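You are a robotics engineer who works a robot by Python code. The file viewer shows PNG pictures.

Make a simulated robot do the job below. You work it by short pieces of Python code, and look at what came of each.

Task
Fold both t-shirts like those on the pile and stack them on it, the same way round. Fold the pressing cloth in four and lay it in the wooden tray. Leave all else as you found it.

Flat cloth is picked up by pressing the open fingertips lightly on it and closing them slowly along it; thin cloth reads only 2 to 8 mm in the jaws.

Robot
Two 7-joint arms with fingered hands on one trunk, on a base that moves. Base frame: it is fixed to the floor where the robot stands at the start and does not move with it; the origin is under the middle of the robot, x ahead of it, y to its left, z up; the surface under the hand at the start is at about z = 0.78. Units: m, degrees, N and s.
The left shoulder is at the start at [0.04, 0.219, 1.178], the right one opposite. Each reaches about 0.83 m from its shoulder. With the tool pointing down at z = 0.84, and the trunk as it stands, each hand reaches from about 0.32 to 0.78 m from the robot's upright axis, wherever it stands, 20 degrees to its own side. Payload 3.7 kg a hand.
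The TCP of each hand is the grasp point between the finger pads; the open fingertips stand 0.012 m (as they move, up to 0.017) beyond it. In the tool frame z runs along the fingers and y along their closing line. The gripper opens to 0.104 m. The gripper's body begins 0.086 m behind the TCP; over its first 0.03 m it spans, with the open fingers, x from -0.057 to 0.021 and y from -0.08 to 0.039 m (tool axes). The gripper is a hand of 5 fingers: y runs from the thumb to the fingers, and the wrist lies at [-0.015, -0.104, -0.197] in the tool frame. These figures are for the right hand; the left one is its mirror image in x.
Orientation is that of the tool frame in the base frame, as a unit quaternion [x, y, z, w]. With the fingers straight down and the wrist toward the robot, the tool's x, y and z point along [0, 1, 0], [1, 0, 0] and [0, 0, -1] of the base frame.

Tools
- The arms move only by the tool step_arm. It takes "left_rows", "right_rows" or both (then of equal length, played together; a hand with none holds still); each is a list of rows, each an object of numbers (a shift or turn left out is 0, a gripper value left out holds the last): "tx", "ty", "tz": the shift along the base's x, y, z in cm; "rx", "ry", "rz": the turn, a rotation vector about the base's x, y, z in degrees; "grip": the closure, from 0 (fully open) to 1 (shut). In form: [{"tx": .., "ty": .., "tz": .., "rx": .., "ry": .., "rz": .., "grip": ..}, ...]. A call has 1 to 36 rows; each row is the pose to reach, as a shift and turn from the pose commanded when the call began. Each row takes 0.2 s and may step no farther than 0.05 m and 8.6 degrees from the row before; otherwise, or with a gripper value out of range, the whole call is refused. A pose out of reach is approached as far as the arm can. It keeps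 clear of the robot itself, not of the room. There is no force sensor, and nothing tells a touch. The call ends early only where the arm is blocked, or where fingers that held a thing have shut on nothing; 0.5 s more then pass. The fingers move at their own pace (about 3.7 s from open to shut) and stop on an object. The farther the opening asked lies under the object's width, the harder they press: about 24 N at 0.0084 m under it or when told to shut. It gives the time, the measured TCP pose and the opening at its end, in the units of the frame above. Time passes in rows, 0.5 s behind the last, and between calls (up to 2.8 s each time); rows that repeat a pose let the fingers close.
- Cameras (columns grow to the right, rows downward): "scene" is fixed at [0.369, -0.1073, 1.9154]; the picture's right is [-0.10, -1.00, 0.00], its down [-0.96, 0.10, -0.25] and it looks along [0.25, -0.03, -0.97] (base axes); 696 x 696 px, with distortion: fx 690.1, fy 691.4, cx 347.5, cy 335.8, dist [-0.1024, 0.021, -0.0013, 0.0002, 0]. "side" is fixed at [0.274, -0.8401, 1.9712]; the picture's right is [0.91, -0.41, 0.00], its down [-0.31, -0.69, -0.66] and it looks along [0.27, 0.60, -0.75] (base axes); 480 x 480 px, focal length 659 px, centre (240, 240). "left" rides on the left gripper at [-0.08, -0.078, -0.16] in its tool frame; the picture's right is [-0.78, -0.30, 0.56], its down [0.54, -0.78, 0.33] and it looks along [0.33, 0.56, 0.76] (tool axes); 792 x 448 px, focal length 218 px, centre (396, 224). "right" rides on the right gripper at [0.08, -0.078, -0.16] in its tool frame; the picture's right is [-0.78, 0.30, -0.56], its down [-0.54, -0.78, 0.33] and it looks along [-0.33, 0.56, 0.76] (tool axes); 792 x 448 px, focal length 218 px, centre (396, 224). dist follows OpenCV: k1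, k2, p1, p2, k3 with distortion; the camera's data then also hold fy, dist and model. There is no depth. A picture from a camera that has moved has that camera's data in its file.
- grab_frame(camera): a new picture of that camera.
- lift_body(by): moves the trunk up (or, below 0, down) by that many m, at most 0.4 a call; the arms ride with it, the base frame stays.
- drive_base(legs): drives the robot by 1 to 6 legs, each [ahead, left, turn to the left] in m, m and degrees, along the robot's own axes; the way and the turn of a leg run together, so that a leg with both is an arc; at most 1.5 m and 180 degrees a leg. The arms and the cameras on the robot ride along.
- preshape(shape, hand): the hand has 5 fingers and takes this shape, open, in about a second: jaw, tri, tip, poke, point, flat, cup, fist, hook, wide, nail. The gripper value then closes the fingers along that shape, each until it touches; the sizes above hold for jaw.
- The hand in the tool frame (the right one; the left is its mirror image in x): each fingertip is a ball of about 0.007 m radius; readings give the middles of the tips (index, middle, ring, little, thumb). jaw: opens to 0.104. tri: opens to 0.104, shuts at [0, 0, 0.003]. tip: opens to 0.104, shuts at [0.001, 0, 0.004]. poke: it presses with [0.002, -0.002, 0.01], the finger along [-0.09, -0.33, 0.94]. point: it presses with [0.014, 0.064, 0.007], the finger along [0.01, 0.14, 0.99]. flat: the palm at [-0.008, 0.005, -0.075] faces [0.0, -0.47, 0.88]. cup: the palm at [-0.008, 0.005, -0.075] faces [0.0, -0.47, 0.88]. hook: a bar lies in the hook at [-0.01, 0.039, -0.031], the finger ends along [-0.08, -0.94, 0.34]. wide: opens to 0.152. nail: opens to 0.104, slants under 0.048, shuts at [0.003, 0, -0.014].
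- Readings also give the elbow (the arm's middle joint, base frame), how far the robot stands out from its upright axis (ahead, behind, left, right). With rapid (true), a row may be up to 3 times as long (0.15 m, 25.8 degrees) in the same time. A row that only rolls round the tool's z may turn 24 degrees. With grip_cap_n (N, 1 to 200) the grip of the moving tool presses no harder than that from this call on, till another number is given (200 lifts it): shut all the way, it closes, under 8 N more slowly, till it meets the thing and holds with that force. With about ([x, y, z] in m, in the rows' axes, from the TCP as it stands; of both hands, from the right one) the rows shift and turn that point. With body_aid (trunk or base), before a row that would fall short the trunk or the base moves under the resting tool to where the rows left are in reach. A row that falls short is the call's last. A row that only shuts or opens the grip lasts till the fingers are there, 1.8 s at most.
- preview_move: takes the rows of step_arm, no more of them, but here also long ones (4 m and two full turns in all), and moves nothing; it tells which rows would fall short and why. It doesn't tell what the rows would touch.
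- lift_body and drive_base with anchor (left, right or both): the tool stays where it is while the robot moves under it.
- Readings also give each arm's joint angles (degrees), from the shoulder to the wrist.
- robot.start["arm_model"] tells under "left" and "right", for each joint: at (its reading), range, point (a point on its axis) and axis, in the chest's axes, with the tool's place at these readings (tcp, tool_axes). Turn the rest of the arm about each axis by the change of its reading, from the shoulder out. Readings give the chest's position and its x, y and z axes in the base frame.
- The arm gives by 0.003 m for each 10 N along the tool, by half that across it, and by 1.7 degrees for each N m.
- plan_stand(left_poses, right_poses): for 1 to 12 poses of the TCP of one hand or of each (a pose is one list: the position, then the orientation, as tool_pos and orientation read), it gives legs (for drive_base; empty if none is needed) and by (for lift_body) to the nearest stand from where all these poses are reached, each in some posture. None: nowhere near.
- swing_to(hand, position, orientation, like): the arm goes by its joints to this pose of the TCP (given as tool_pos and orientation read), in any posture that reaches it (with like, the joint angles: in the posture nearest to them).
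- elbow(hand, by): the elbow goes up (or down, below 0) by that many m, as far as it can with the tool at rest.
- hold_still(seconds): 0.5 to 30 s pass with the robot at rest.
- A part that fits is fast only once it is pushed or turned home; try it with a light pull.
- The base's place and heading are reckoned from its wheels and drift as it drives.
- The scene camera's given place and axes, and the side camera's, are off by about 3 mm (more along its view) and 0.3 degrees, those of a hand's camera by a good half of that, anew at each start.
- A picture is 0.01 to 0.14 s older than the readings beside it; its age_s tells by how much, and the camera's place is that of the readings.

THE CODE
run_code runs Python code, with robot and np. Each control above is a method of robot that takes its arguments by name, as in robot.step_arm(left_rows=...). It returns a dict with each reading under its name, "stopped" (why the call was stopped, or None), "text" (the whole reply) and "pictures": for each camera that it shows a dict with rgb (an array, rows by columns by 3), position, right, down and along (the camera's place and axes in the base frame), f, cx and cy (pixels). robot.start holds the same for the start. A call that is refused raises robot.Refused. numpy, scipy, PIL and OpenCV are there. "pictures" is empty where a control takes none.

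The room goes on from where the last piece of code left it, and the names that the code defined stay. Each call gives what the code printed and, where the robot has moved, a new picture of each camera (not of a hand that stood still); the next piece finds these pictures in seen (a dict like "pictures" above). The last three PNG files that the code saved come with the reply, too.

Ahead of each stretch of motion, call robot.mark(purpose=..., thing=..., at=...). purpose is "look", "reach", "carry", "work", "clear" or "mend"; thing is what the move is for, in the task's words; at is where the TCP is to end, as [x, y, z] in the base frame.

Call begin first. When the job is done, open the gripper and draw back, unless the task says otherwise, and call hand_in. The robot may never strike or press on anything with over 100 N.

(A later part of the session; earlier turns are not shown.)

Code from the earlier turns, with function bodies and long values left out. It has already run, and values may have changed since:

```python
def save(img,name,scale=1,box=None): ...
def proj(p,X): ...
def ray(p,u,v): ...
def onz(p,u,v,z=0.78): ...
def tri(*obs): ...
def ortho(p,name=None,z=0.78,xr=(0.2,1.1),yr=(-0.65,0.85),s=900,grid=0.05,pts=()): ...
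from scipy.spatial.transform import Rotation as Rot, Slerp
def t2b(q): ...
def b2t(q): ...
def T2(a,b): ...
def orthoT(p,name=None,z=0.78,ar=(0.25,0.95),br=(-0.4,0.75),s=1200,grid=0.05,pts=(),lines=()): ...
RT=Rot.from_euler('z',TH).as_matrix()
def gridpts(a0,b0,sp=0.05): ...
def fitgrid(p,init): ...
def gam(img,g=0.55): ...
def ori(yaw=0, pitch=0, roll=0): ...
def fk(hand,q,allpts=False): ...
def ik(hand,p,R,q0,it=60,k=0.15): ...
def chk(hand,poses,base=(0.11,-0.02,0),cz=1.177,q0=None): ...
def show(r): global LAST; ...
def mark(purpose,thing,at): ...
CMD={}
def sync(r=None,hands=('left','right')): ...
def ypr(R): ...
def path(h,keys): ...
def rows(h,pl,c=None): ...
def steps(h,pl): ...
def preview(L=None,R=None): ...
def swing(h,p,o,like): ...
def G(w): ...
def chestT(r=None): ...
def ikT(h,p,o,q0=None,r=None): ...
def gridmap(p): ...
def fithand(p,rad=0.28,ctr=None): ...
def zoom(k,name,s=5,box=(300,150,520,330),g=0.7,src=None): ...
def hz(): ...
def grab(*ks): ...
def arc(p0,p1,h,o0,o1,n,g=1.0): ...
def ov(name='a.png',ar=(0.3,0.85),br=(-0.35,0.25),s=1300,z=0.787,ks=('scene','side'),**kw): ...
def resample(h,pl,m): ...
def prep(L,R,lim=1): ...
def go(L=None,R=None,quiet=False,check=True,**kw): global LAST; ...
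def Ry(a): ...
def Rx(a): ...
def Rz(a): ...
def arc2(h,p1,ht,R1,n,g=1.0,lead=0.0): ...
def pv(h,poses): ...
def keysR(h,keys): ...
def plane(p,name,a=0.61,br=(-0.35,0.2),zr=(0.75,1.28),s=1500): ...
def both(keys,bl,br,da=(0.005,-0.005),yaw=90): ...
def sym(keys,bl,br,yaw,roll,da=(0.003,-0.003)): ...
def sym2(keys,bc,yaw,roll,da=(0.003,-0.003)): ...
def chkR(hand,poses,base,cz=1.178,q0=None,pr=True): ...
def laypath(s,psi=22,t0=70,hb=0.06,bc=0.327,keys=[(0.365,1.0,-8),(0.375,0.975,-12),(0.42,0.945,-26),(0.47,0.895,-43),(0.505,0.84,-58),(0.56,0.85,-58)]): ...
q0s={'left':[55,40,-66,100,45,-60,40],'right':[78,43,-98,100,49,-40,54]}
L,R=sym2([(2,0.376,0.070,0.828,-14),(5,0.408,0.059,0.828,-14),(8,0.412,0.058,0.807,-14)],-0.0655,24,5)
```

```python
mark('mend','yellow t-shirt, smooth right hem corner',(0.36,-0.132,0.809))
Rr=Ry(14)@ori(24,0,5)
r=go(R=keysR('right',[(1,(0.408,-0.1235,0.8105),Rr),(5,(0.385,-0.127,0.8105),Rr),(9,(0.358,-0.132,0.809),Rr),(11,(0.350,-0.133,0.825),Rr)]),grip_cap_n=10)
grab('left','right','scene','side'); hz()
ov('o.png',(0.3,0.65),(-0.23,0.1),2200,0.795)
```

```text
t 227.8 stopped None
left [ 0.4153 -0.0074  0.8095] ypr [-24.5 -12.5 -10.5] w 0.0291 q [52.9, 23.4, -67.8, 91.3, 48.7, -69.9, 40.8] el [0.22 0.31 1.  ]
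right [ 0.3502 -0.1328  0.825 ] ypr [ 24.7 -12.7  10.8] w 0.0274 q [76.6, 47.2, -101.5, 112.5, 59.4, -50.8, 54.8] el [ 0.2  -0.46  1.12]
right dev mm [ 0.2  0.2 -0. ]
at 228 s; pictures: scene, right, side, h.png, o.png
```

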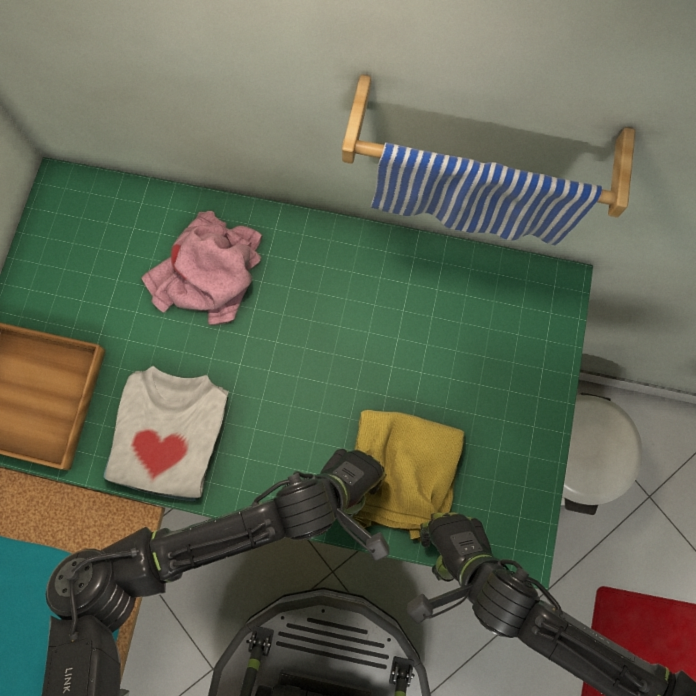

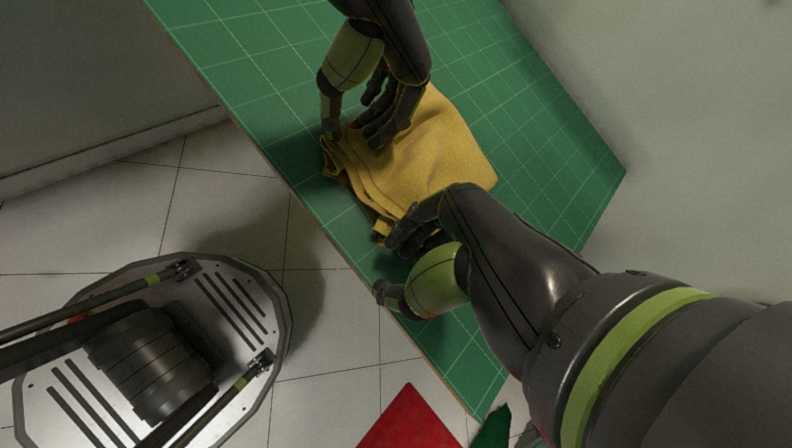

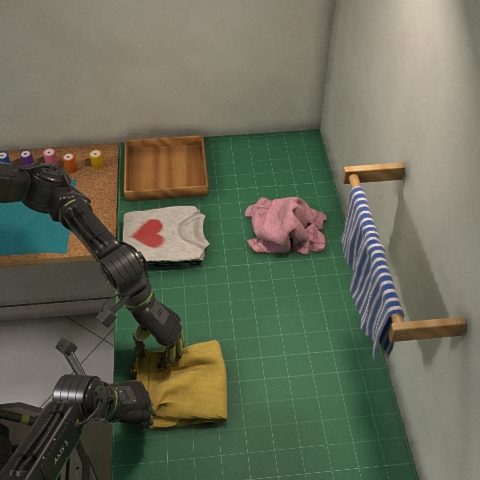

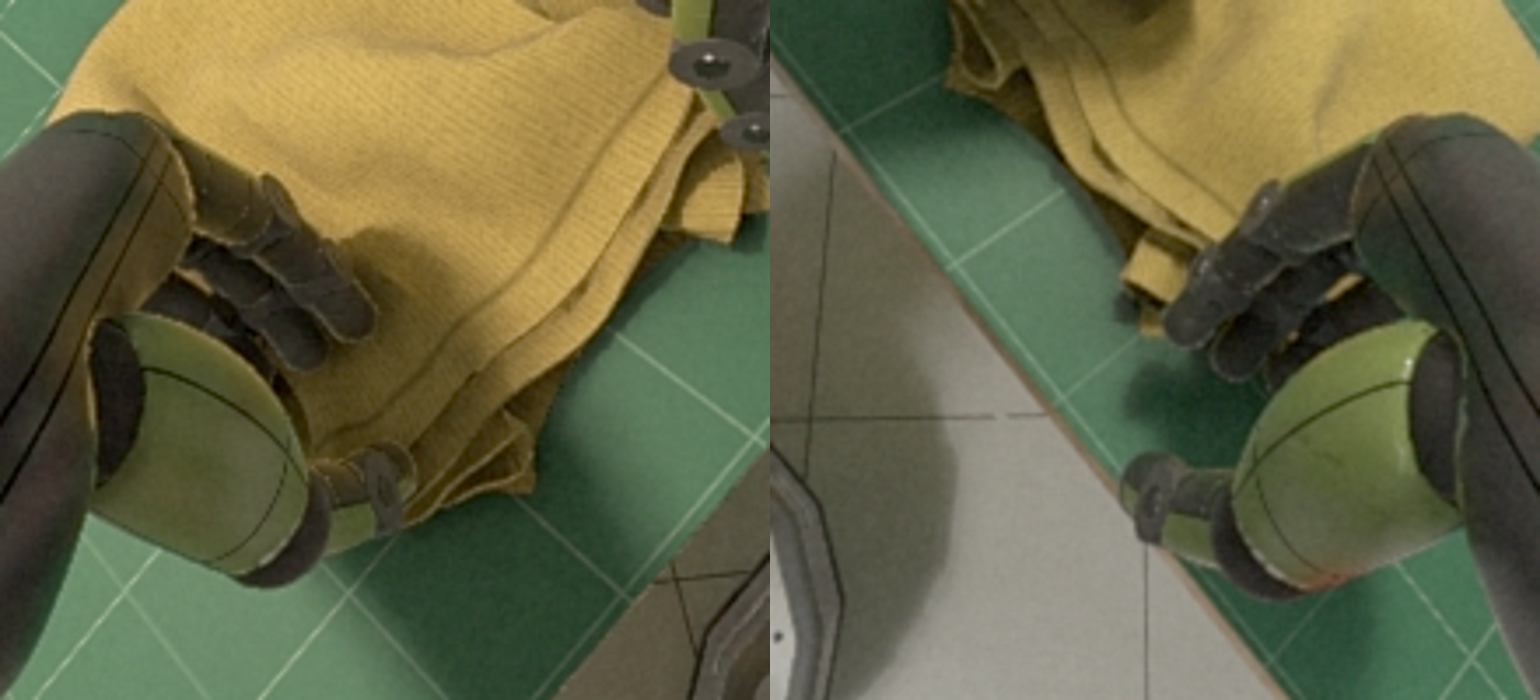

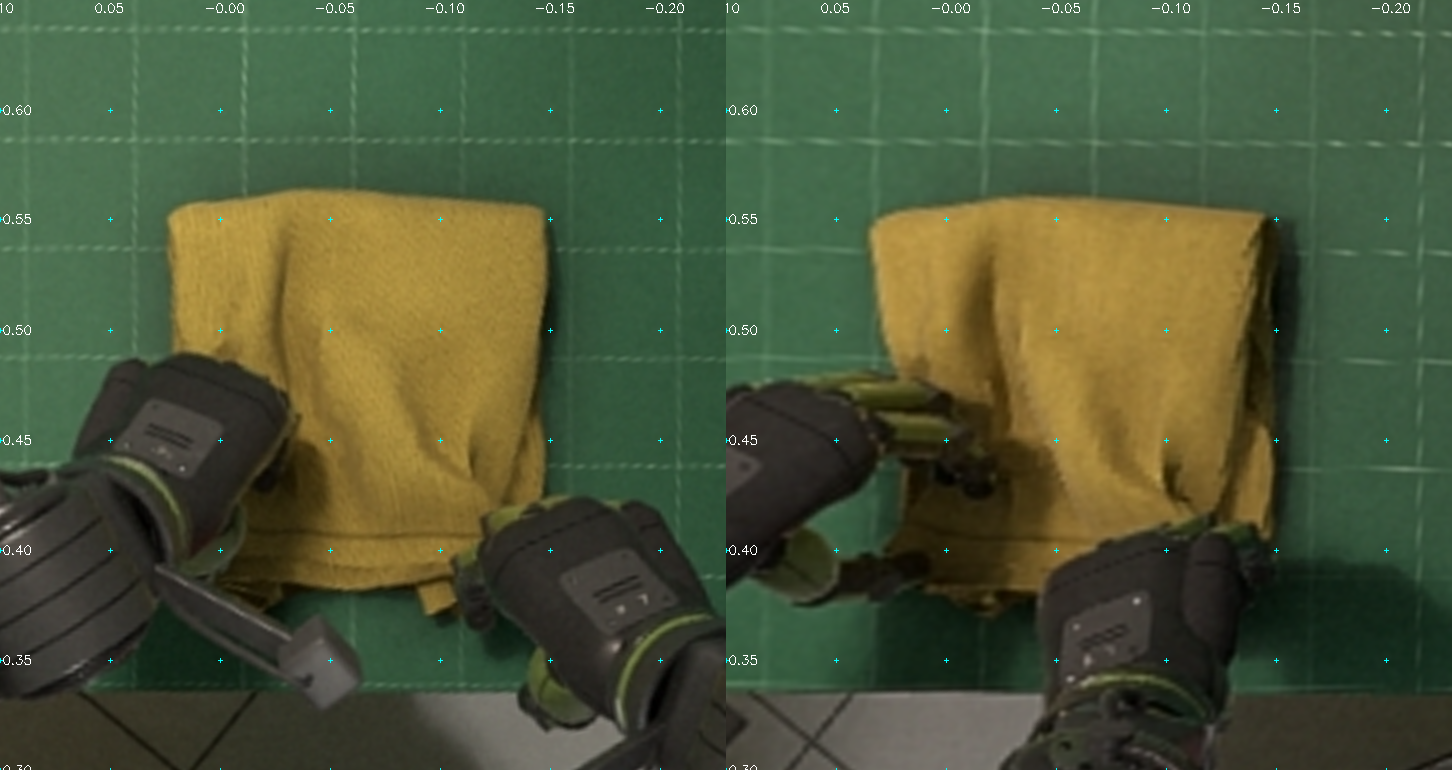

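```python
mark('reach','yellow t-shirt, top of the folded packet',(0.409,-0.1235,0.807))
r=go(R=keysR('right',[(2,(0.358,-0.131,0.848),Rr),(5,(0.405,-0.124,0.846),Rr),(9,(0.409,-0.1235,0.807),Rr)]),grip_cap_n=10,quiet=True)
print(b2t(r['right_tool_pos']))
mark('work','yellow t-shirt, slide open end over the table edge',(0.333,-0.008,0.807))
L,R=sym2([(12,0.330,0.058,0.807,-14)],-0.0655,24,5)
r=go(L,R,grip_cap_n=10)
grab('left','right','scene','side'); hz()
ov('o.png',(0.25,0.6),(-0.23,0.1),2200,0.79)
```

```text
[ 0.4095189  -0.12312109  0.8075    ]
t 233.1 stopped None
left [ 0.3346 -0.0081  0.809 ] ypr [-24.5 -12.3 -10.6] w 0.0293 q [47.4, 28.8, -70.4, 109.4, 41.6, -74.6, 52.5] el [0.19 0.34 0.99]
right [ 0.3271 -0.1239  0.8069] ypr [ 24.7 -12.7  10.8] w 0.0293 q [73.5, 46.6, -102.6, 115.3, 52.7, -51.0, 60.4] el [ 0.19 -0.46  1.11]
left dev mm [ 1.6 -0.6  2. ]
right dev mm [ 0.1 -0.4 -0.1]
at 233 s; pictures: scene, right, left, side, h.png, o.png
```

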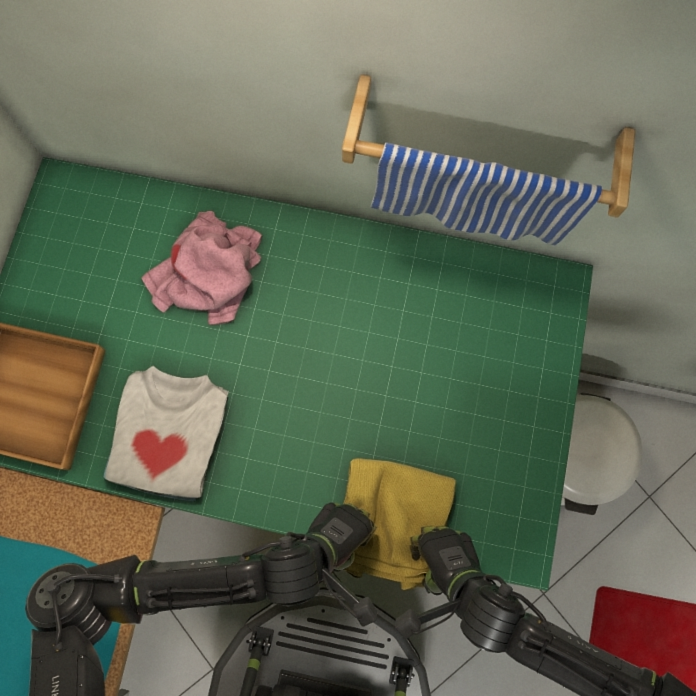

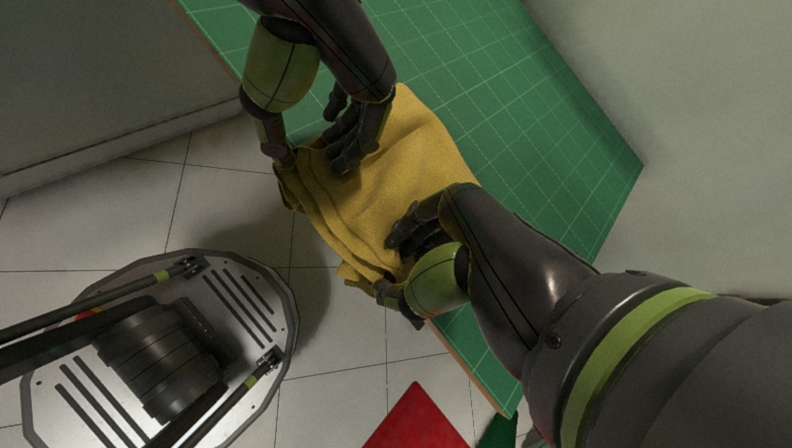

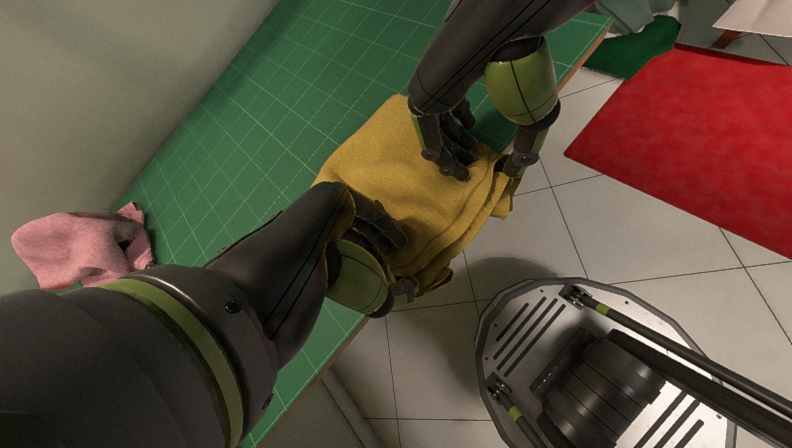

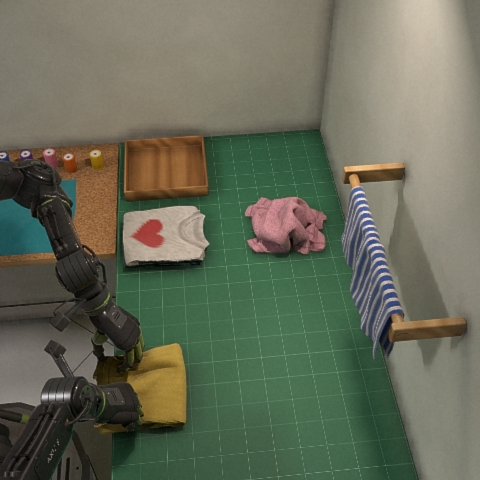

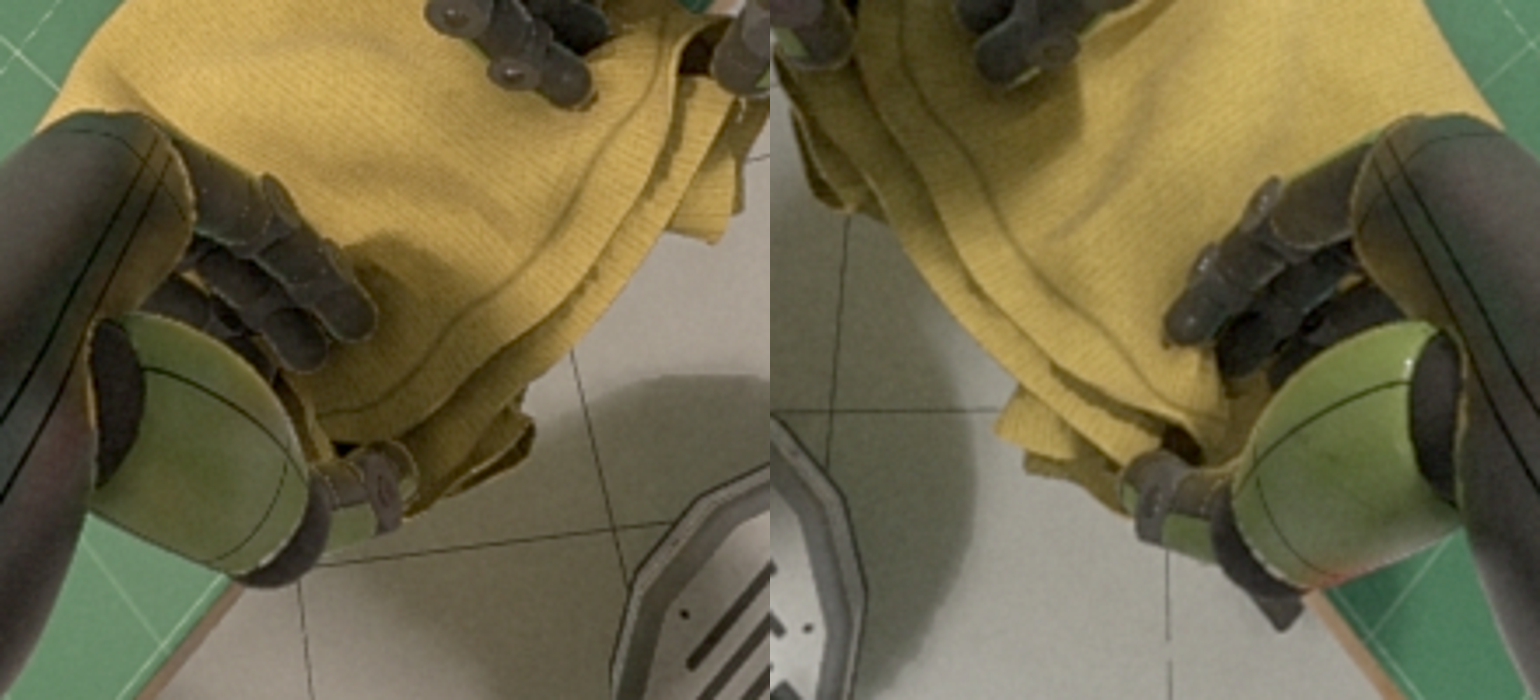

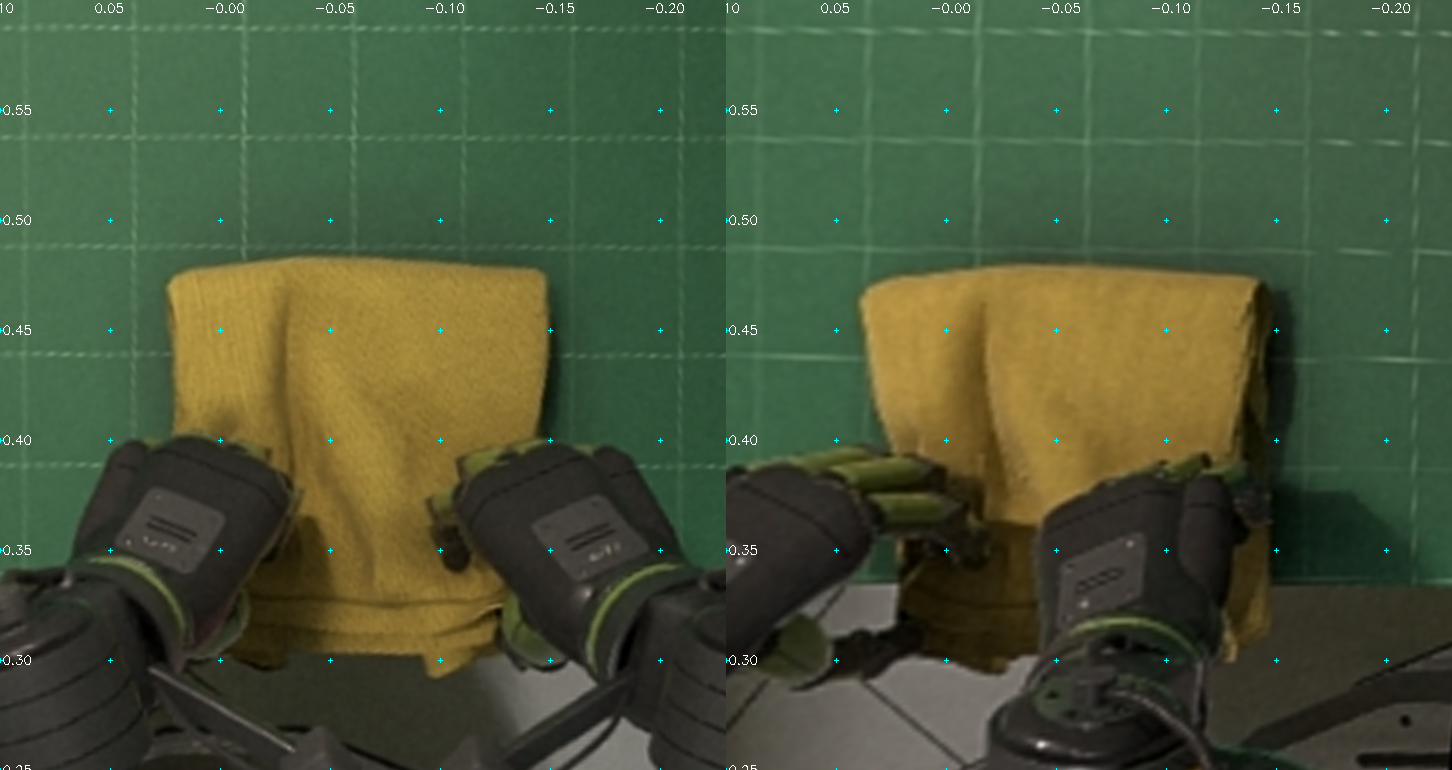

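```python
def Ftcp(F,Rm,w): return np.array(F)-Rm@np.array([0,w/2+0.007,0.004])
PS={}
for h,s,da in (('left',1,0.003),('right',-1,-0.003)):
    R1=ori(-s*19,68,0); sl=Slerp([0,1],Rot.from_matrix(np.array([CMD[h]['R'],R1])))
    b=-0.0665+s*0.05
    ks=[(2,(0.340+da,b,0.802),0.0,0.034),(4,(0.339+da,b,0.817),0.10,0.046),(9,(0.342+da,b,0.823),0.48,0.074),(15,(0.342+da,b,0.818),1.0,0.08)]
    PS[h]=keysR(h,[(k[0],Ftcp(k[1],sl(k[2]).as_matrix(),k[3]),sl(k[2]).as_matrix(),G(k[3])) for k in ks])
    print(h,CMD[h]['p']+CMD[h]['R']@np.array([0,0.0215,0.004]),PS[h][-1][0],[ (p+Rm@np.array([0,-((1-g)*0.052+0.007),0.003]))[[0,2]].round(3).tolist() for p,Rm,g in PS[h][::2]])
for h in PS:
    t=robot.preview_move(**{h+'_rows':rows(h,PS[h])})['text']; print(t[:600])
```

```text
left [ 0.35095621 -0.01656332  0.79841625] [ 0.32484604 -0.00956043  0.77592079] [[0.308, 0.81], [0.294, 0.82], [0.282, 0.819], [0.274, 0.805], [0.27, 0.785], [0.282, 0.763], [0.301, 0.741], [0.311, 0.731]]
right [ 0.34495621 -0.11443668  0.79841625] [ 0.31884604 -0.12343957  0.77592079] [[0.302, 0.81], [0.288, 0.82], [0.276, 0.819], [0.268, 0.805], [0.264, 0.785], [0.276, 0.763], [0.295, 0.741], [0.305, 0.731]]
every row is in reach
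left fingertips at the last pose, as now bent (base frame): [[0.312, -0.12, 0.794], [0.322, -0.106, 0.794], [0.33, -0.09, 0.796], [0.33, -0.072, 0.802], [0.301, -0.104, 0.755]]
every row is in reach
right fingertips at the last pose, as now bent (base frame): [[0.278, -0.208, 0.794], [0.278, -0.225, 0.794], [0.275, -0.241, 0.796], [0.265, -0.256, 0.801], [0.261, -0.215, 0.754]]
at 233 s; pictures: scene, side
```

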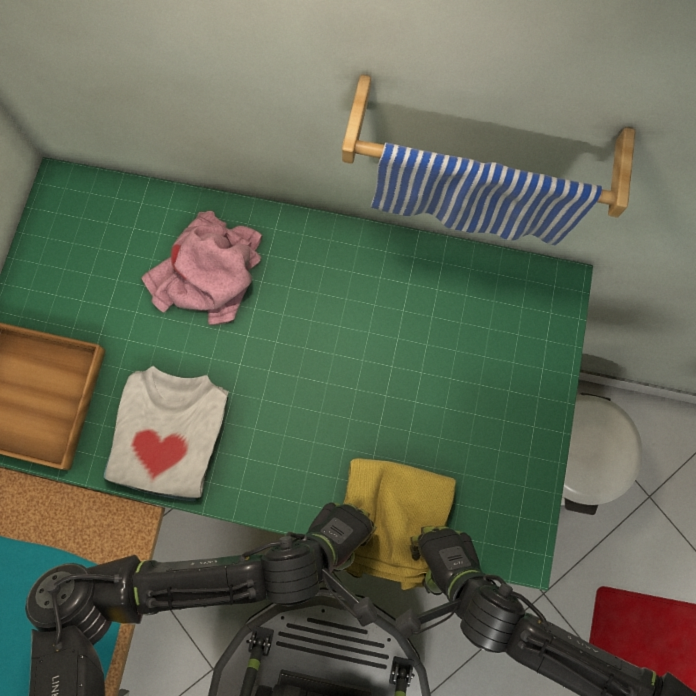

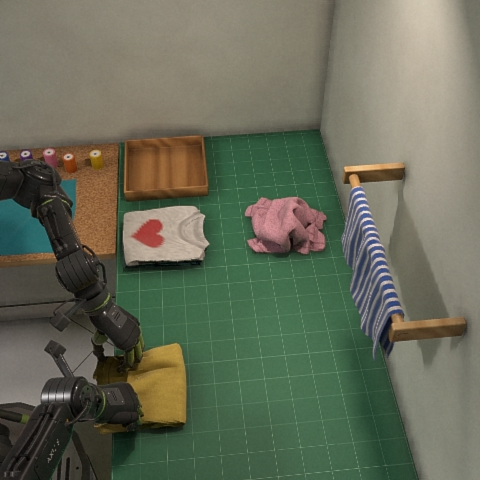

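```python
mark('reach','yellow t-shirt, open end of the packet',(0.325,-0.0095,0.776))
r=go(PS['left'],PS['right'],grip_cap_n=10)
grab('left','right','scene','side'); hz()
ov('o.png',(0.25,0.6),(-0.23,0.1),2200,0.79)
```

```text
t 237.6 stopped None
left [ 0.3247 -0.0096  0.7758] ypr [-19.5  68.2   0.4] w 0.0804 q [12.5, 26.3, -80.8, 88.2, -102.8, -66.7, 126.1] el [0.04 0.32 0.89]
right [ 0.3195 -0.1235  0.7757] ypr [19.  68.   0.1] w 0.0804 q [23.6, 40.5, -97.5, 93.2, -95.8, -78.1, 133.9] el [ 0.07 -0.43  0.94]
left dev mm [-0.1 -0.1 -0.1]
right dev mm [ 0.6 -0.1 -0.2]
at 238 s; pictures: scene, right, left, side, h.png, o.png
```

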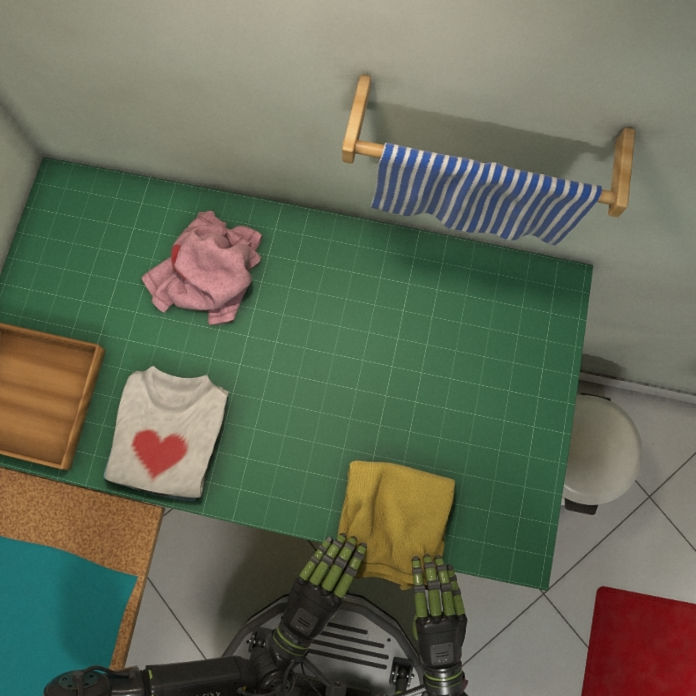

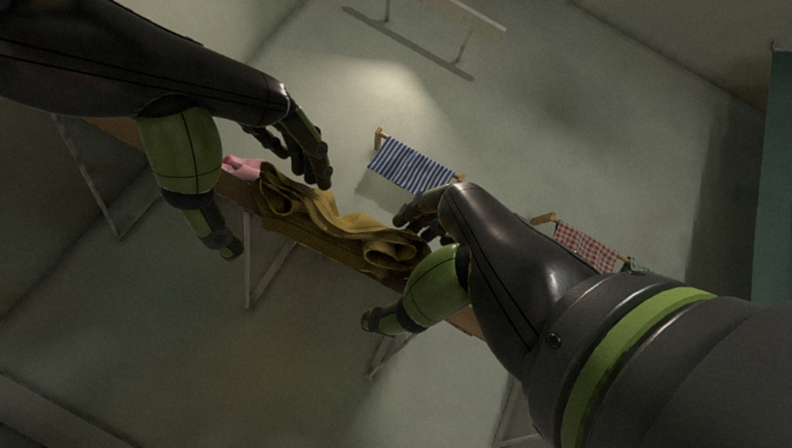

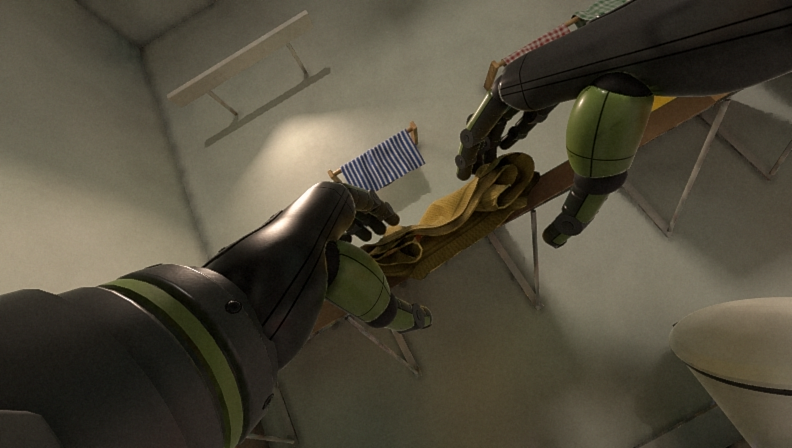

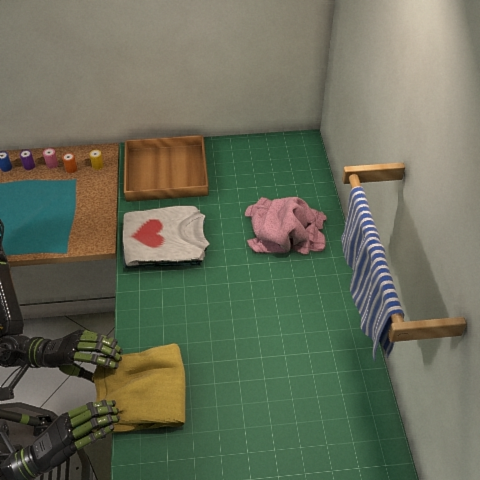

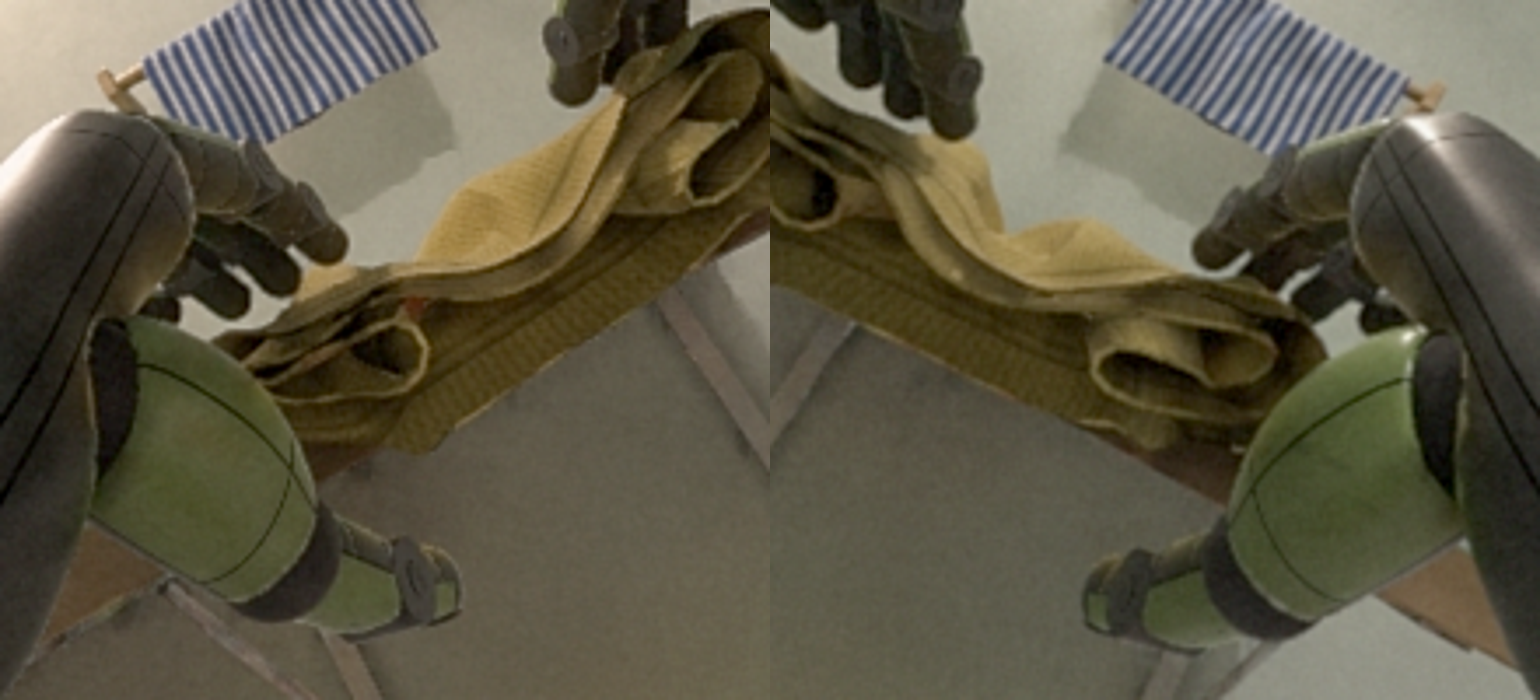

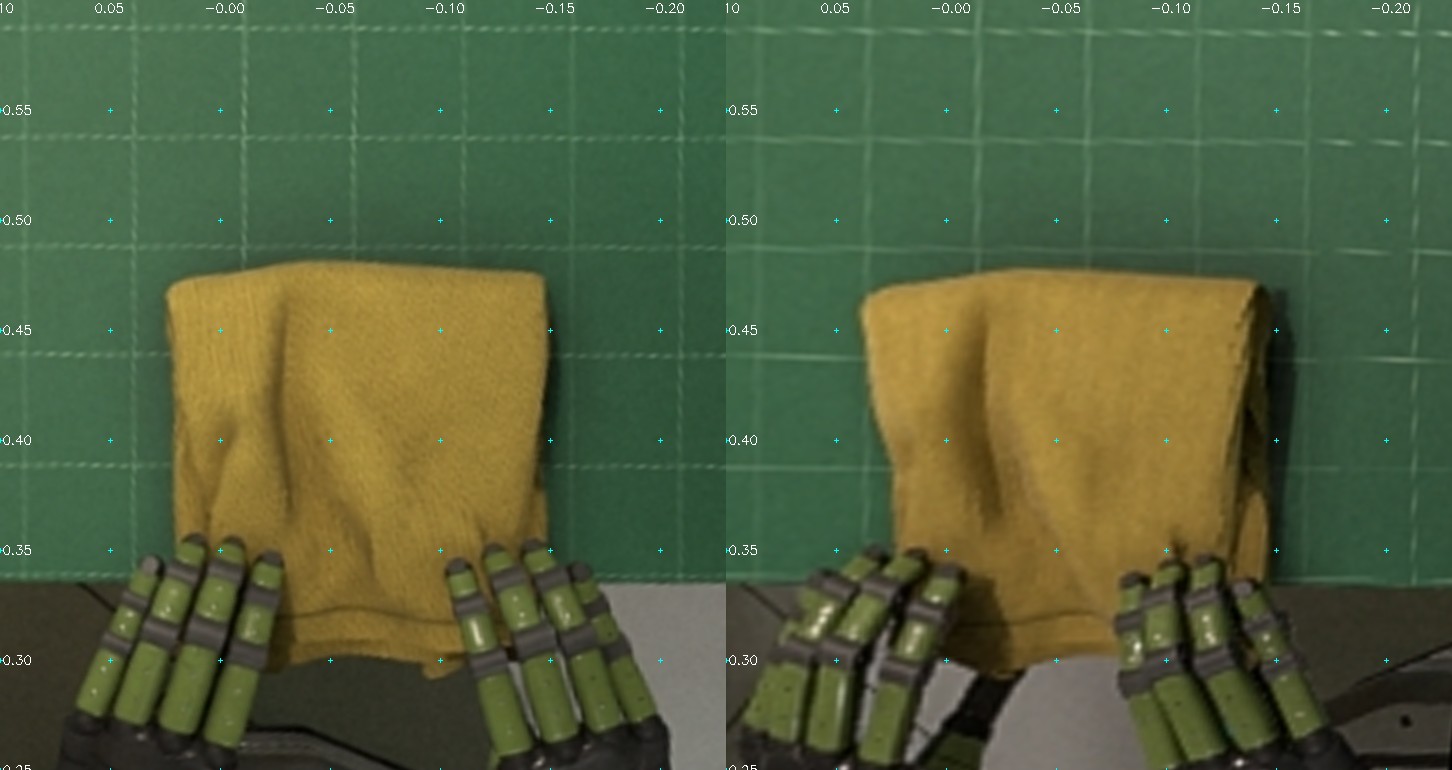

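```python
mark('work','yellow t-shirt, clamp the open end',(0.328,-0.0105,0.788))
r=go(L=[(13,(0.328,-0.0105,0.7885),None,1.0),(16,None,None,1.0)],R=[(13,(0.322,-0.1225,0.7885),None,1.0),(16,None,None,1.0)],grip_cap_n=12)
grab('left','right','scene','side'); hz()
print(r['left_fingertips'],r['right_fingertips'])
```

```text
t 242.8 stopped None
left [ 0.328  -0.0102  0.7891] ypr [-19.4  68.3   0.3] w 0.0094 q [12.8, 27.1, -80.1, 91.1, -101.6, -65.5, 124.0] el [0.04 0.33 0.89]
right [ 0.322  -0.1232  0.7884] ypr [19.  68.1  0.1] w 0.0078 q [24.2, 41.7, -97.0, 96.0, -95.2, -77.0, 132.5] el [ 0.07 -0.43  0.95]
left dev mm [0.  0.3 0.6]
right dev mm [ 0.  -0.7 -0.1]
[[-0.0053, 0.0093, 0.0051], [0.011, 0.0121, 0.0039], [0.0278, 0.0057, -0.0002], [0.0431, 0.0071, -0.0121], [-0.0009, -0.011, 0.0017]] [[0.0072, 0.0101, 0.0056], [-0.0115, 0.01, 0.0024], [-0.0279, 0.0048, 0.0017], [-0.0414, 0.0059, -0.0123], [0.0009, -0.0104, 0.0013]]
at 243 s; pictures: scene, right, left, side, h.png
```

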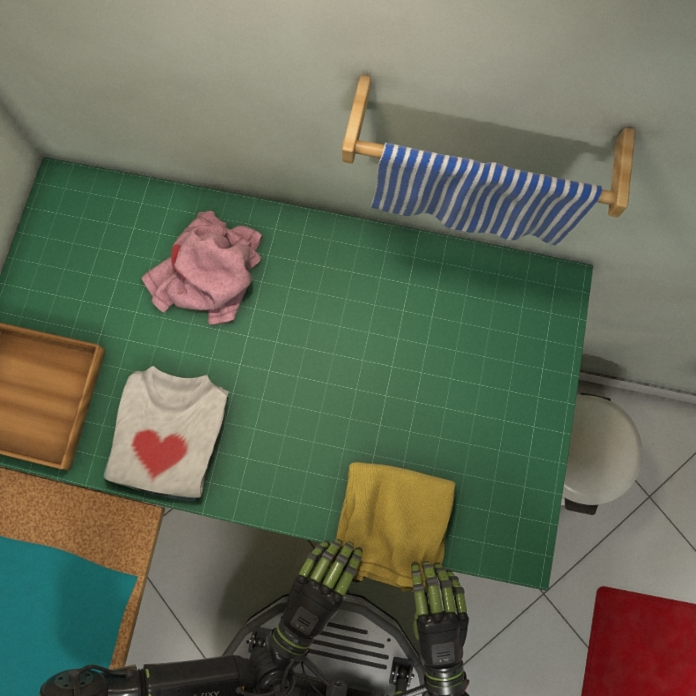

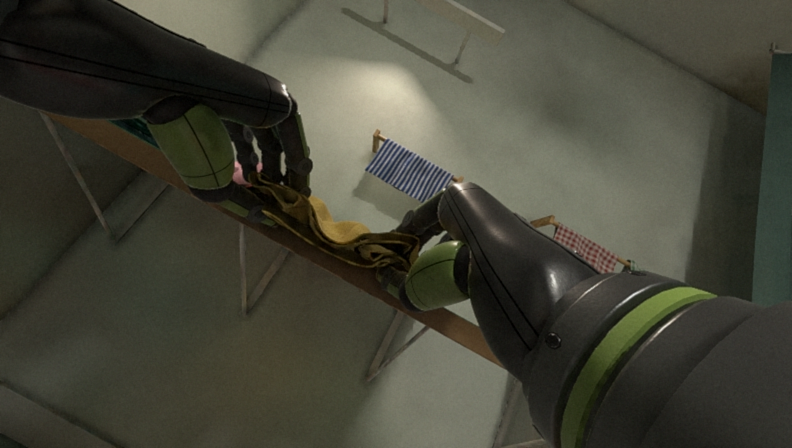

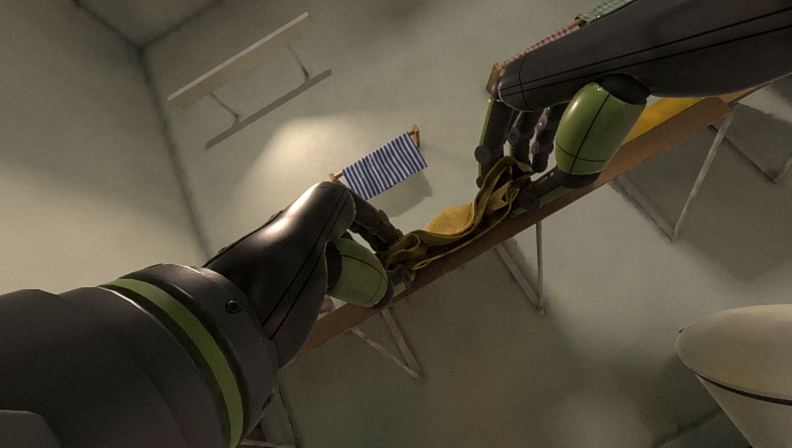

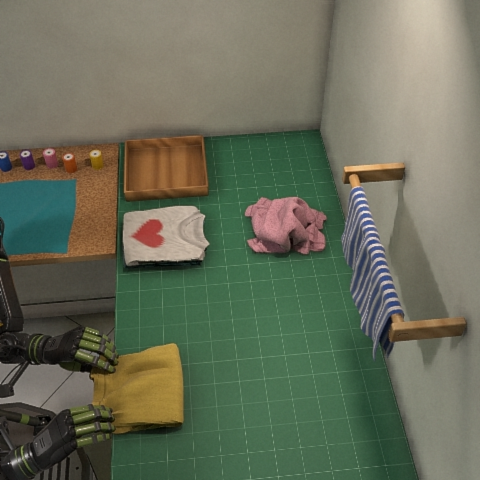

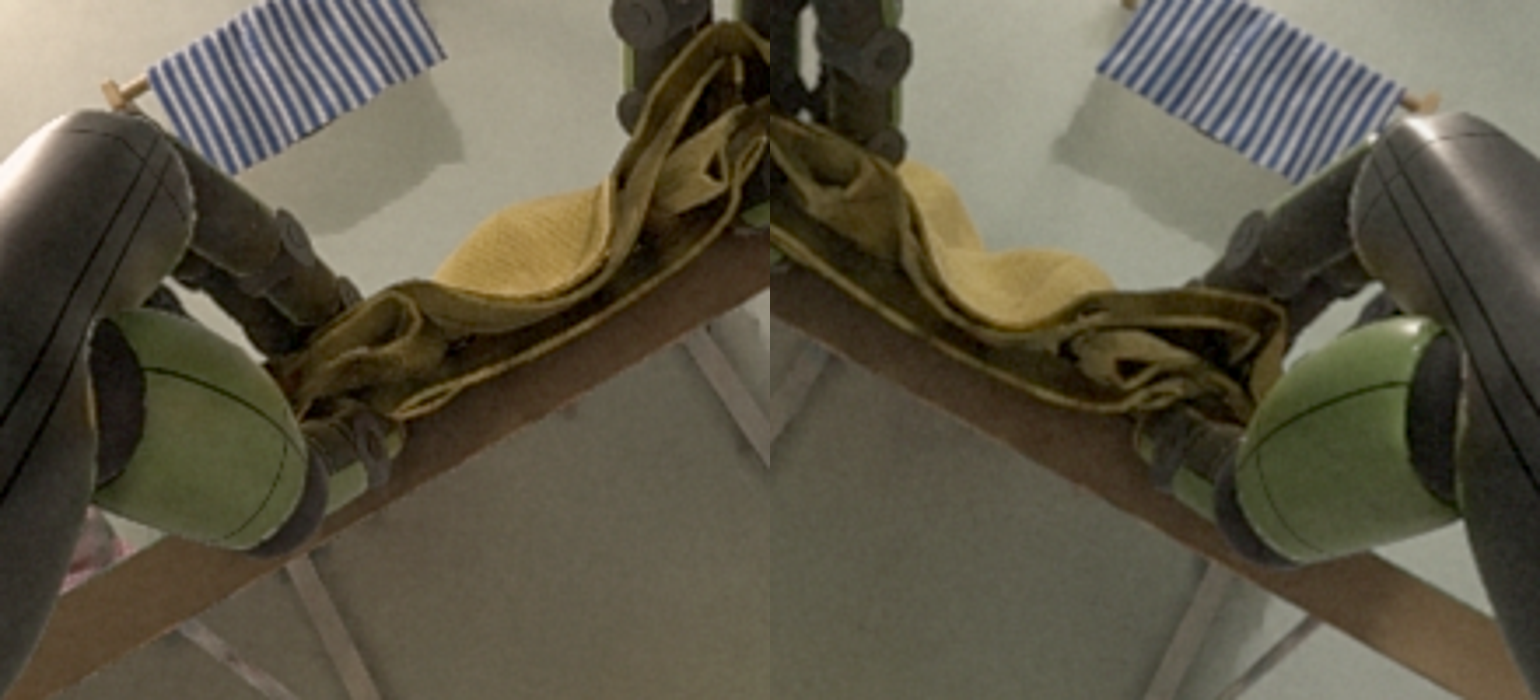

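```python
def pk(keys,psi=19,t0=68,da=(0.003,-0.003),head=0):
    """packet carry keys (row,a,bc,z,tilt,half_b[,grip[,heading]])"""
    out=[]
    for h,s,d in (('left',1,da[0]),('right',-1,da[1])):
        ks=[]
        for k in keys:
            H=Rz(k[7] if len(k)>7 else head)
            ks.append((k[0],np.array([k[1]+d,k[2],k[3]])+H@np.array([0,s*k[5],0]),H@Ry(t0-k[4])@ori(-s*psi,t0,0),k[6] if len(k)>6 else None))
        out.append(keysR(h,ks))
    return out
mark('carry','yellow t-shirt, folded',(0.385,-0.01,1.0))
L,R=pk([(3,0.328,-0.0665,0.818,62,0.056),(8,0.365,-0.0665,0.885,38,0.056),(13,0.39,-0.0665,0.945,14,0.056),(18,0.385,-0.0665,1.0,0,0.056)])
r=go(L,R,grip_cap_n=12)
grab('left','right','scene','side')
zoom('side','z.png',4,(0,240,240,480))
```

```text
t 247.7 stopped None
left [ 0.3878 -0.0107  1.    ] ypr [ -6.8   1.4 -17.4] w 0.0013 q [53.4, 22.3, -47.9, 121.1, 37.9, -96.8, 65.6] el [0.22 0.31 1.01]
right [ 0.3814 -0.1221  0.9997] ypr [ 7.1  1.2 17.6] w 0.0031 q [80.2, 53.0, -77.9, 126.8, 57.7, -67.7, 75.8] el [ 0.18 -0.48  1.15]
left dev mm [-0.2 -0.2 -0. ]
right dev mm [-0.6  0.4 -0.3]
at 248 s; pictures: scene, right, left, side, z.png
```

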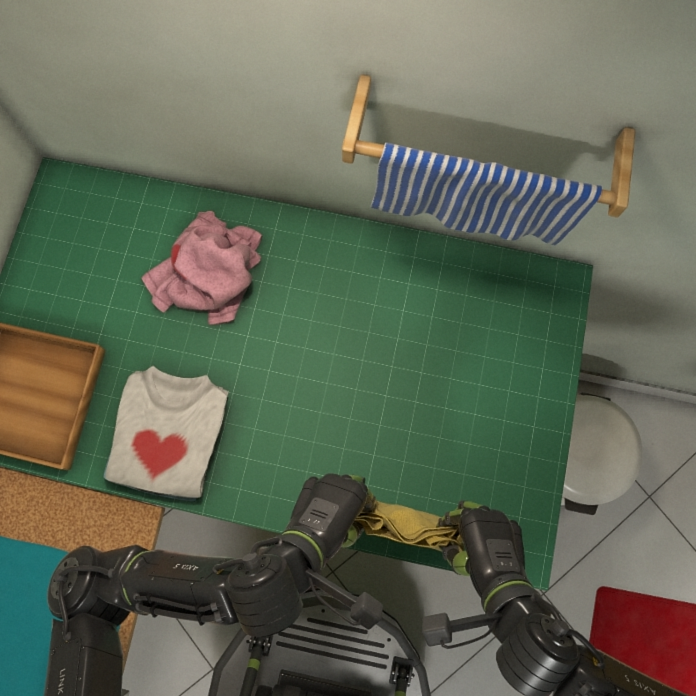

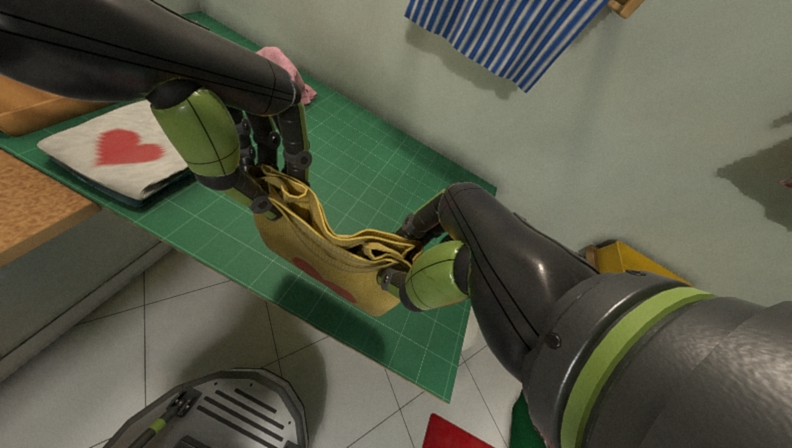

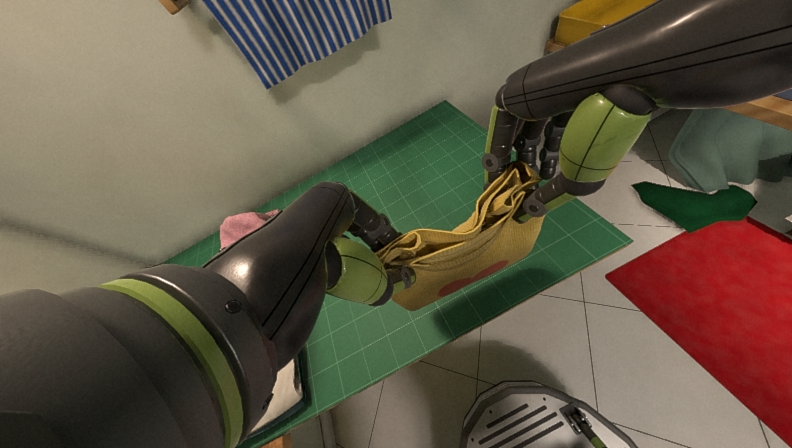

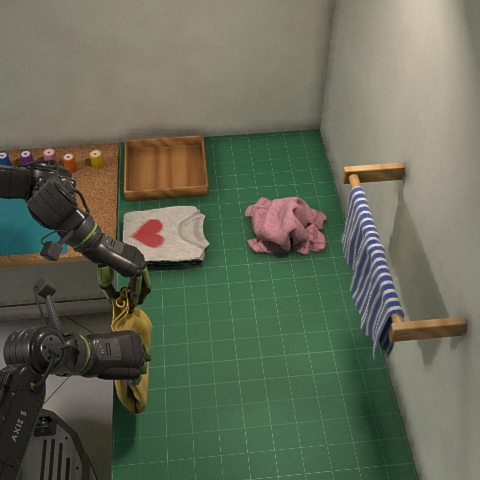

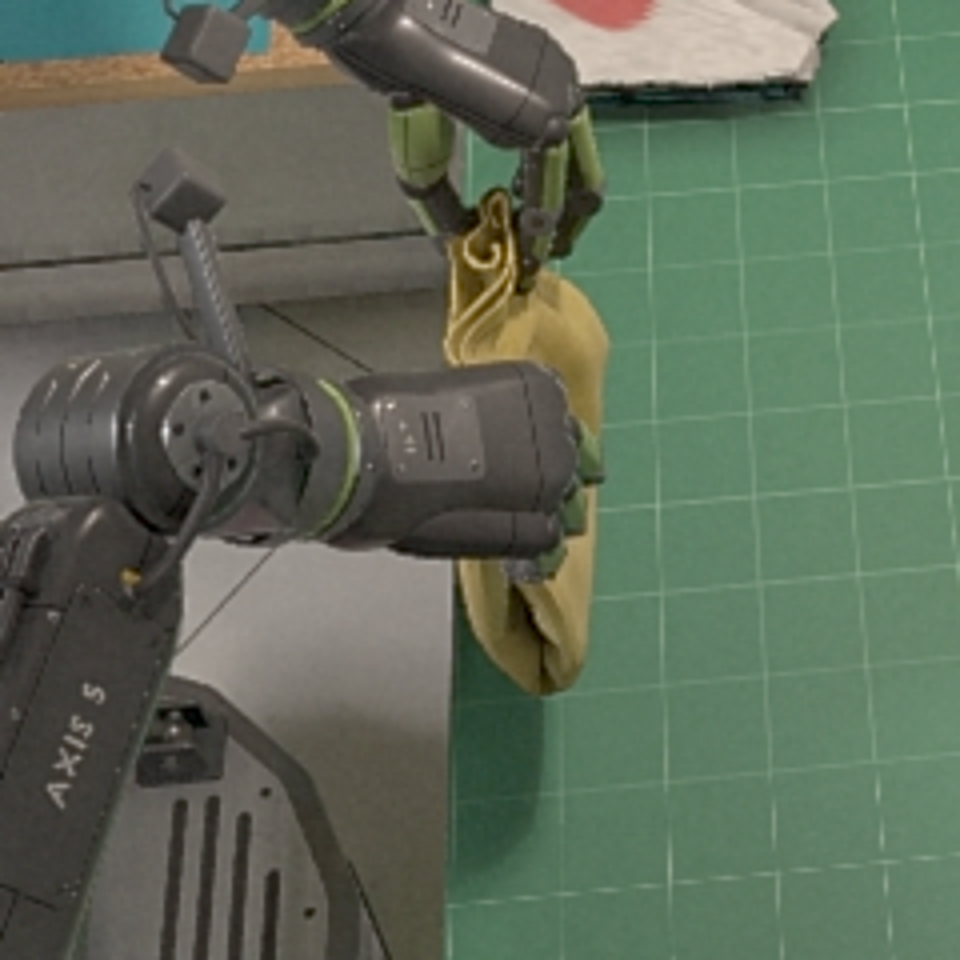

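```python
def onb(p,u,v,b):
    o,d=ray(p,u,v); o=b2t(o); d=RT.T@d; return o+d*(b-o[1])/d[1]
print(onb(seen['side'],136.2,413,-0.148))
zoom('left','zl.png',5,(340,150,580,330)); zoom('right','zr.png',5,(220,150,460,330))
print(r['left_fingertips'],r['right_fingertips'])
```

```text
[ 0.38833664 -0.148       0.85977759]
[[-0.0067, 0.0055, 0.004], [0.0112, 0.0081, 0.0038], [0.0279, 0.0007, 0.0014], [0.0421, 0.003, -0.012], [-0.0002, -0.0126, 0.0028]] [[0.0061, 0.0087, 0.005], [-0.0108, 0.0089, 0.0037], [-0.0286, 0.0011, -0.0005], [-0.0436, 0.0028, -0.0117], [0.0003, -0.0111, 0.0027]]
at 248 s; pictures: zl.png, zr.png
```

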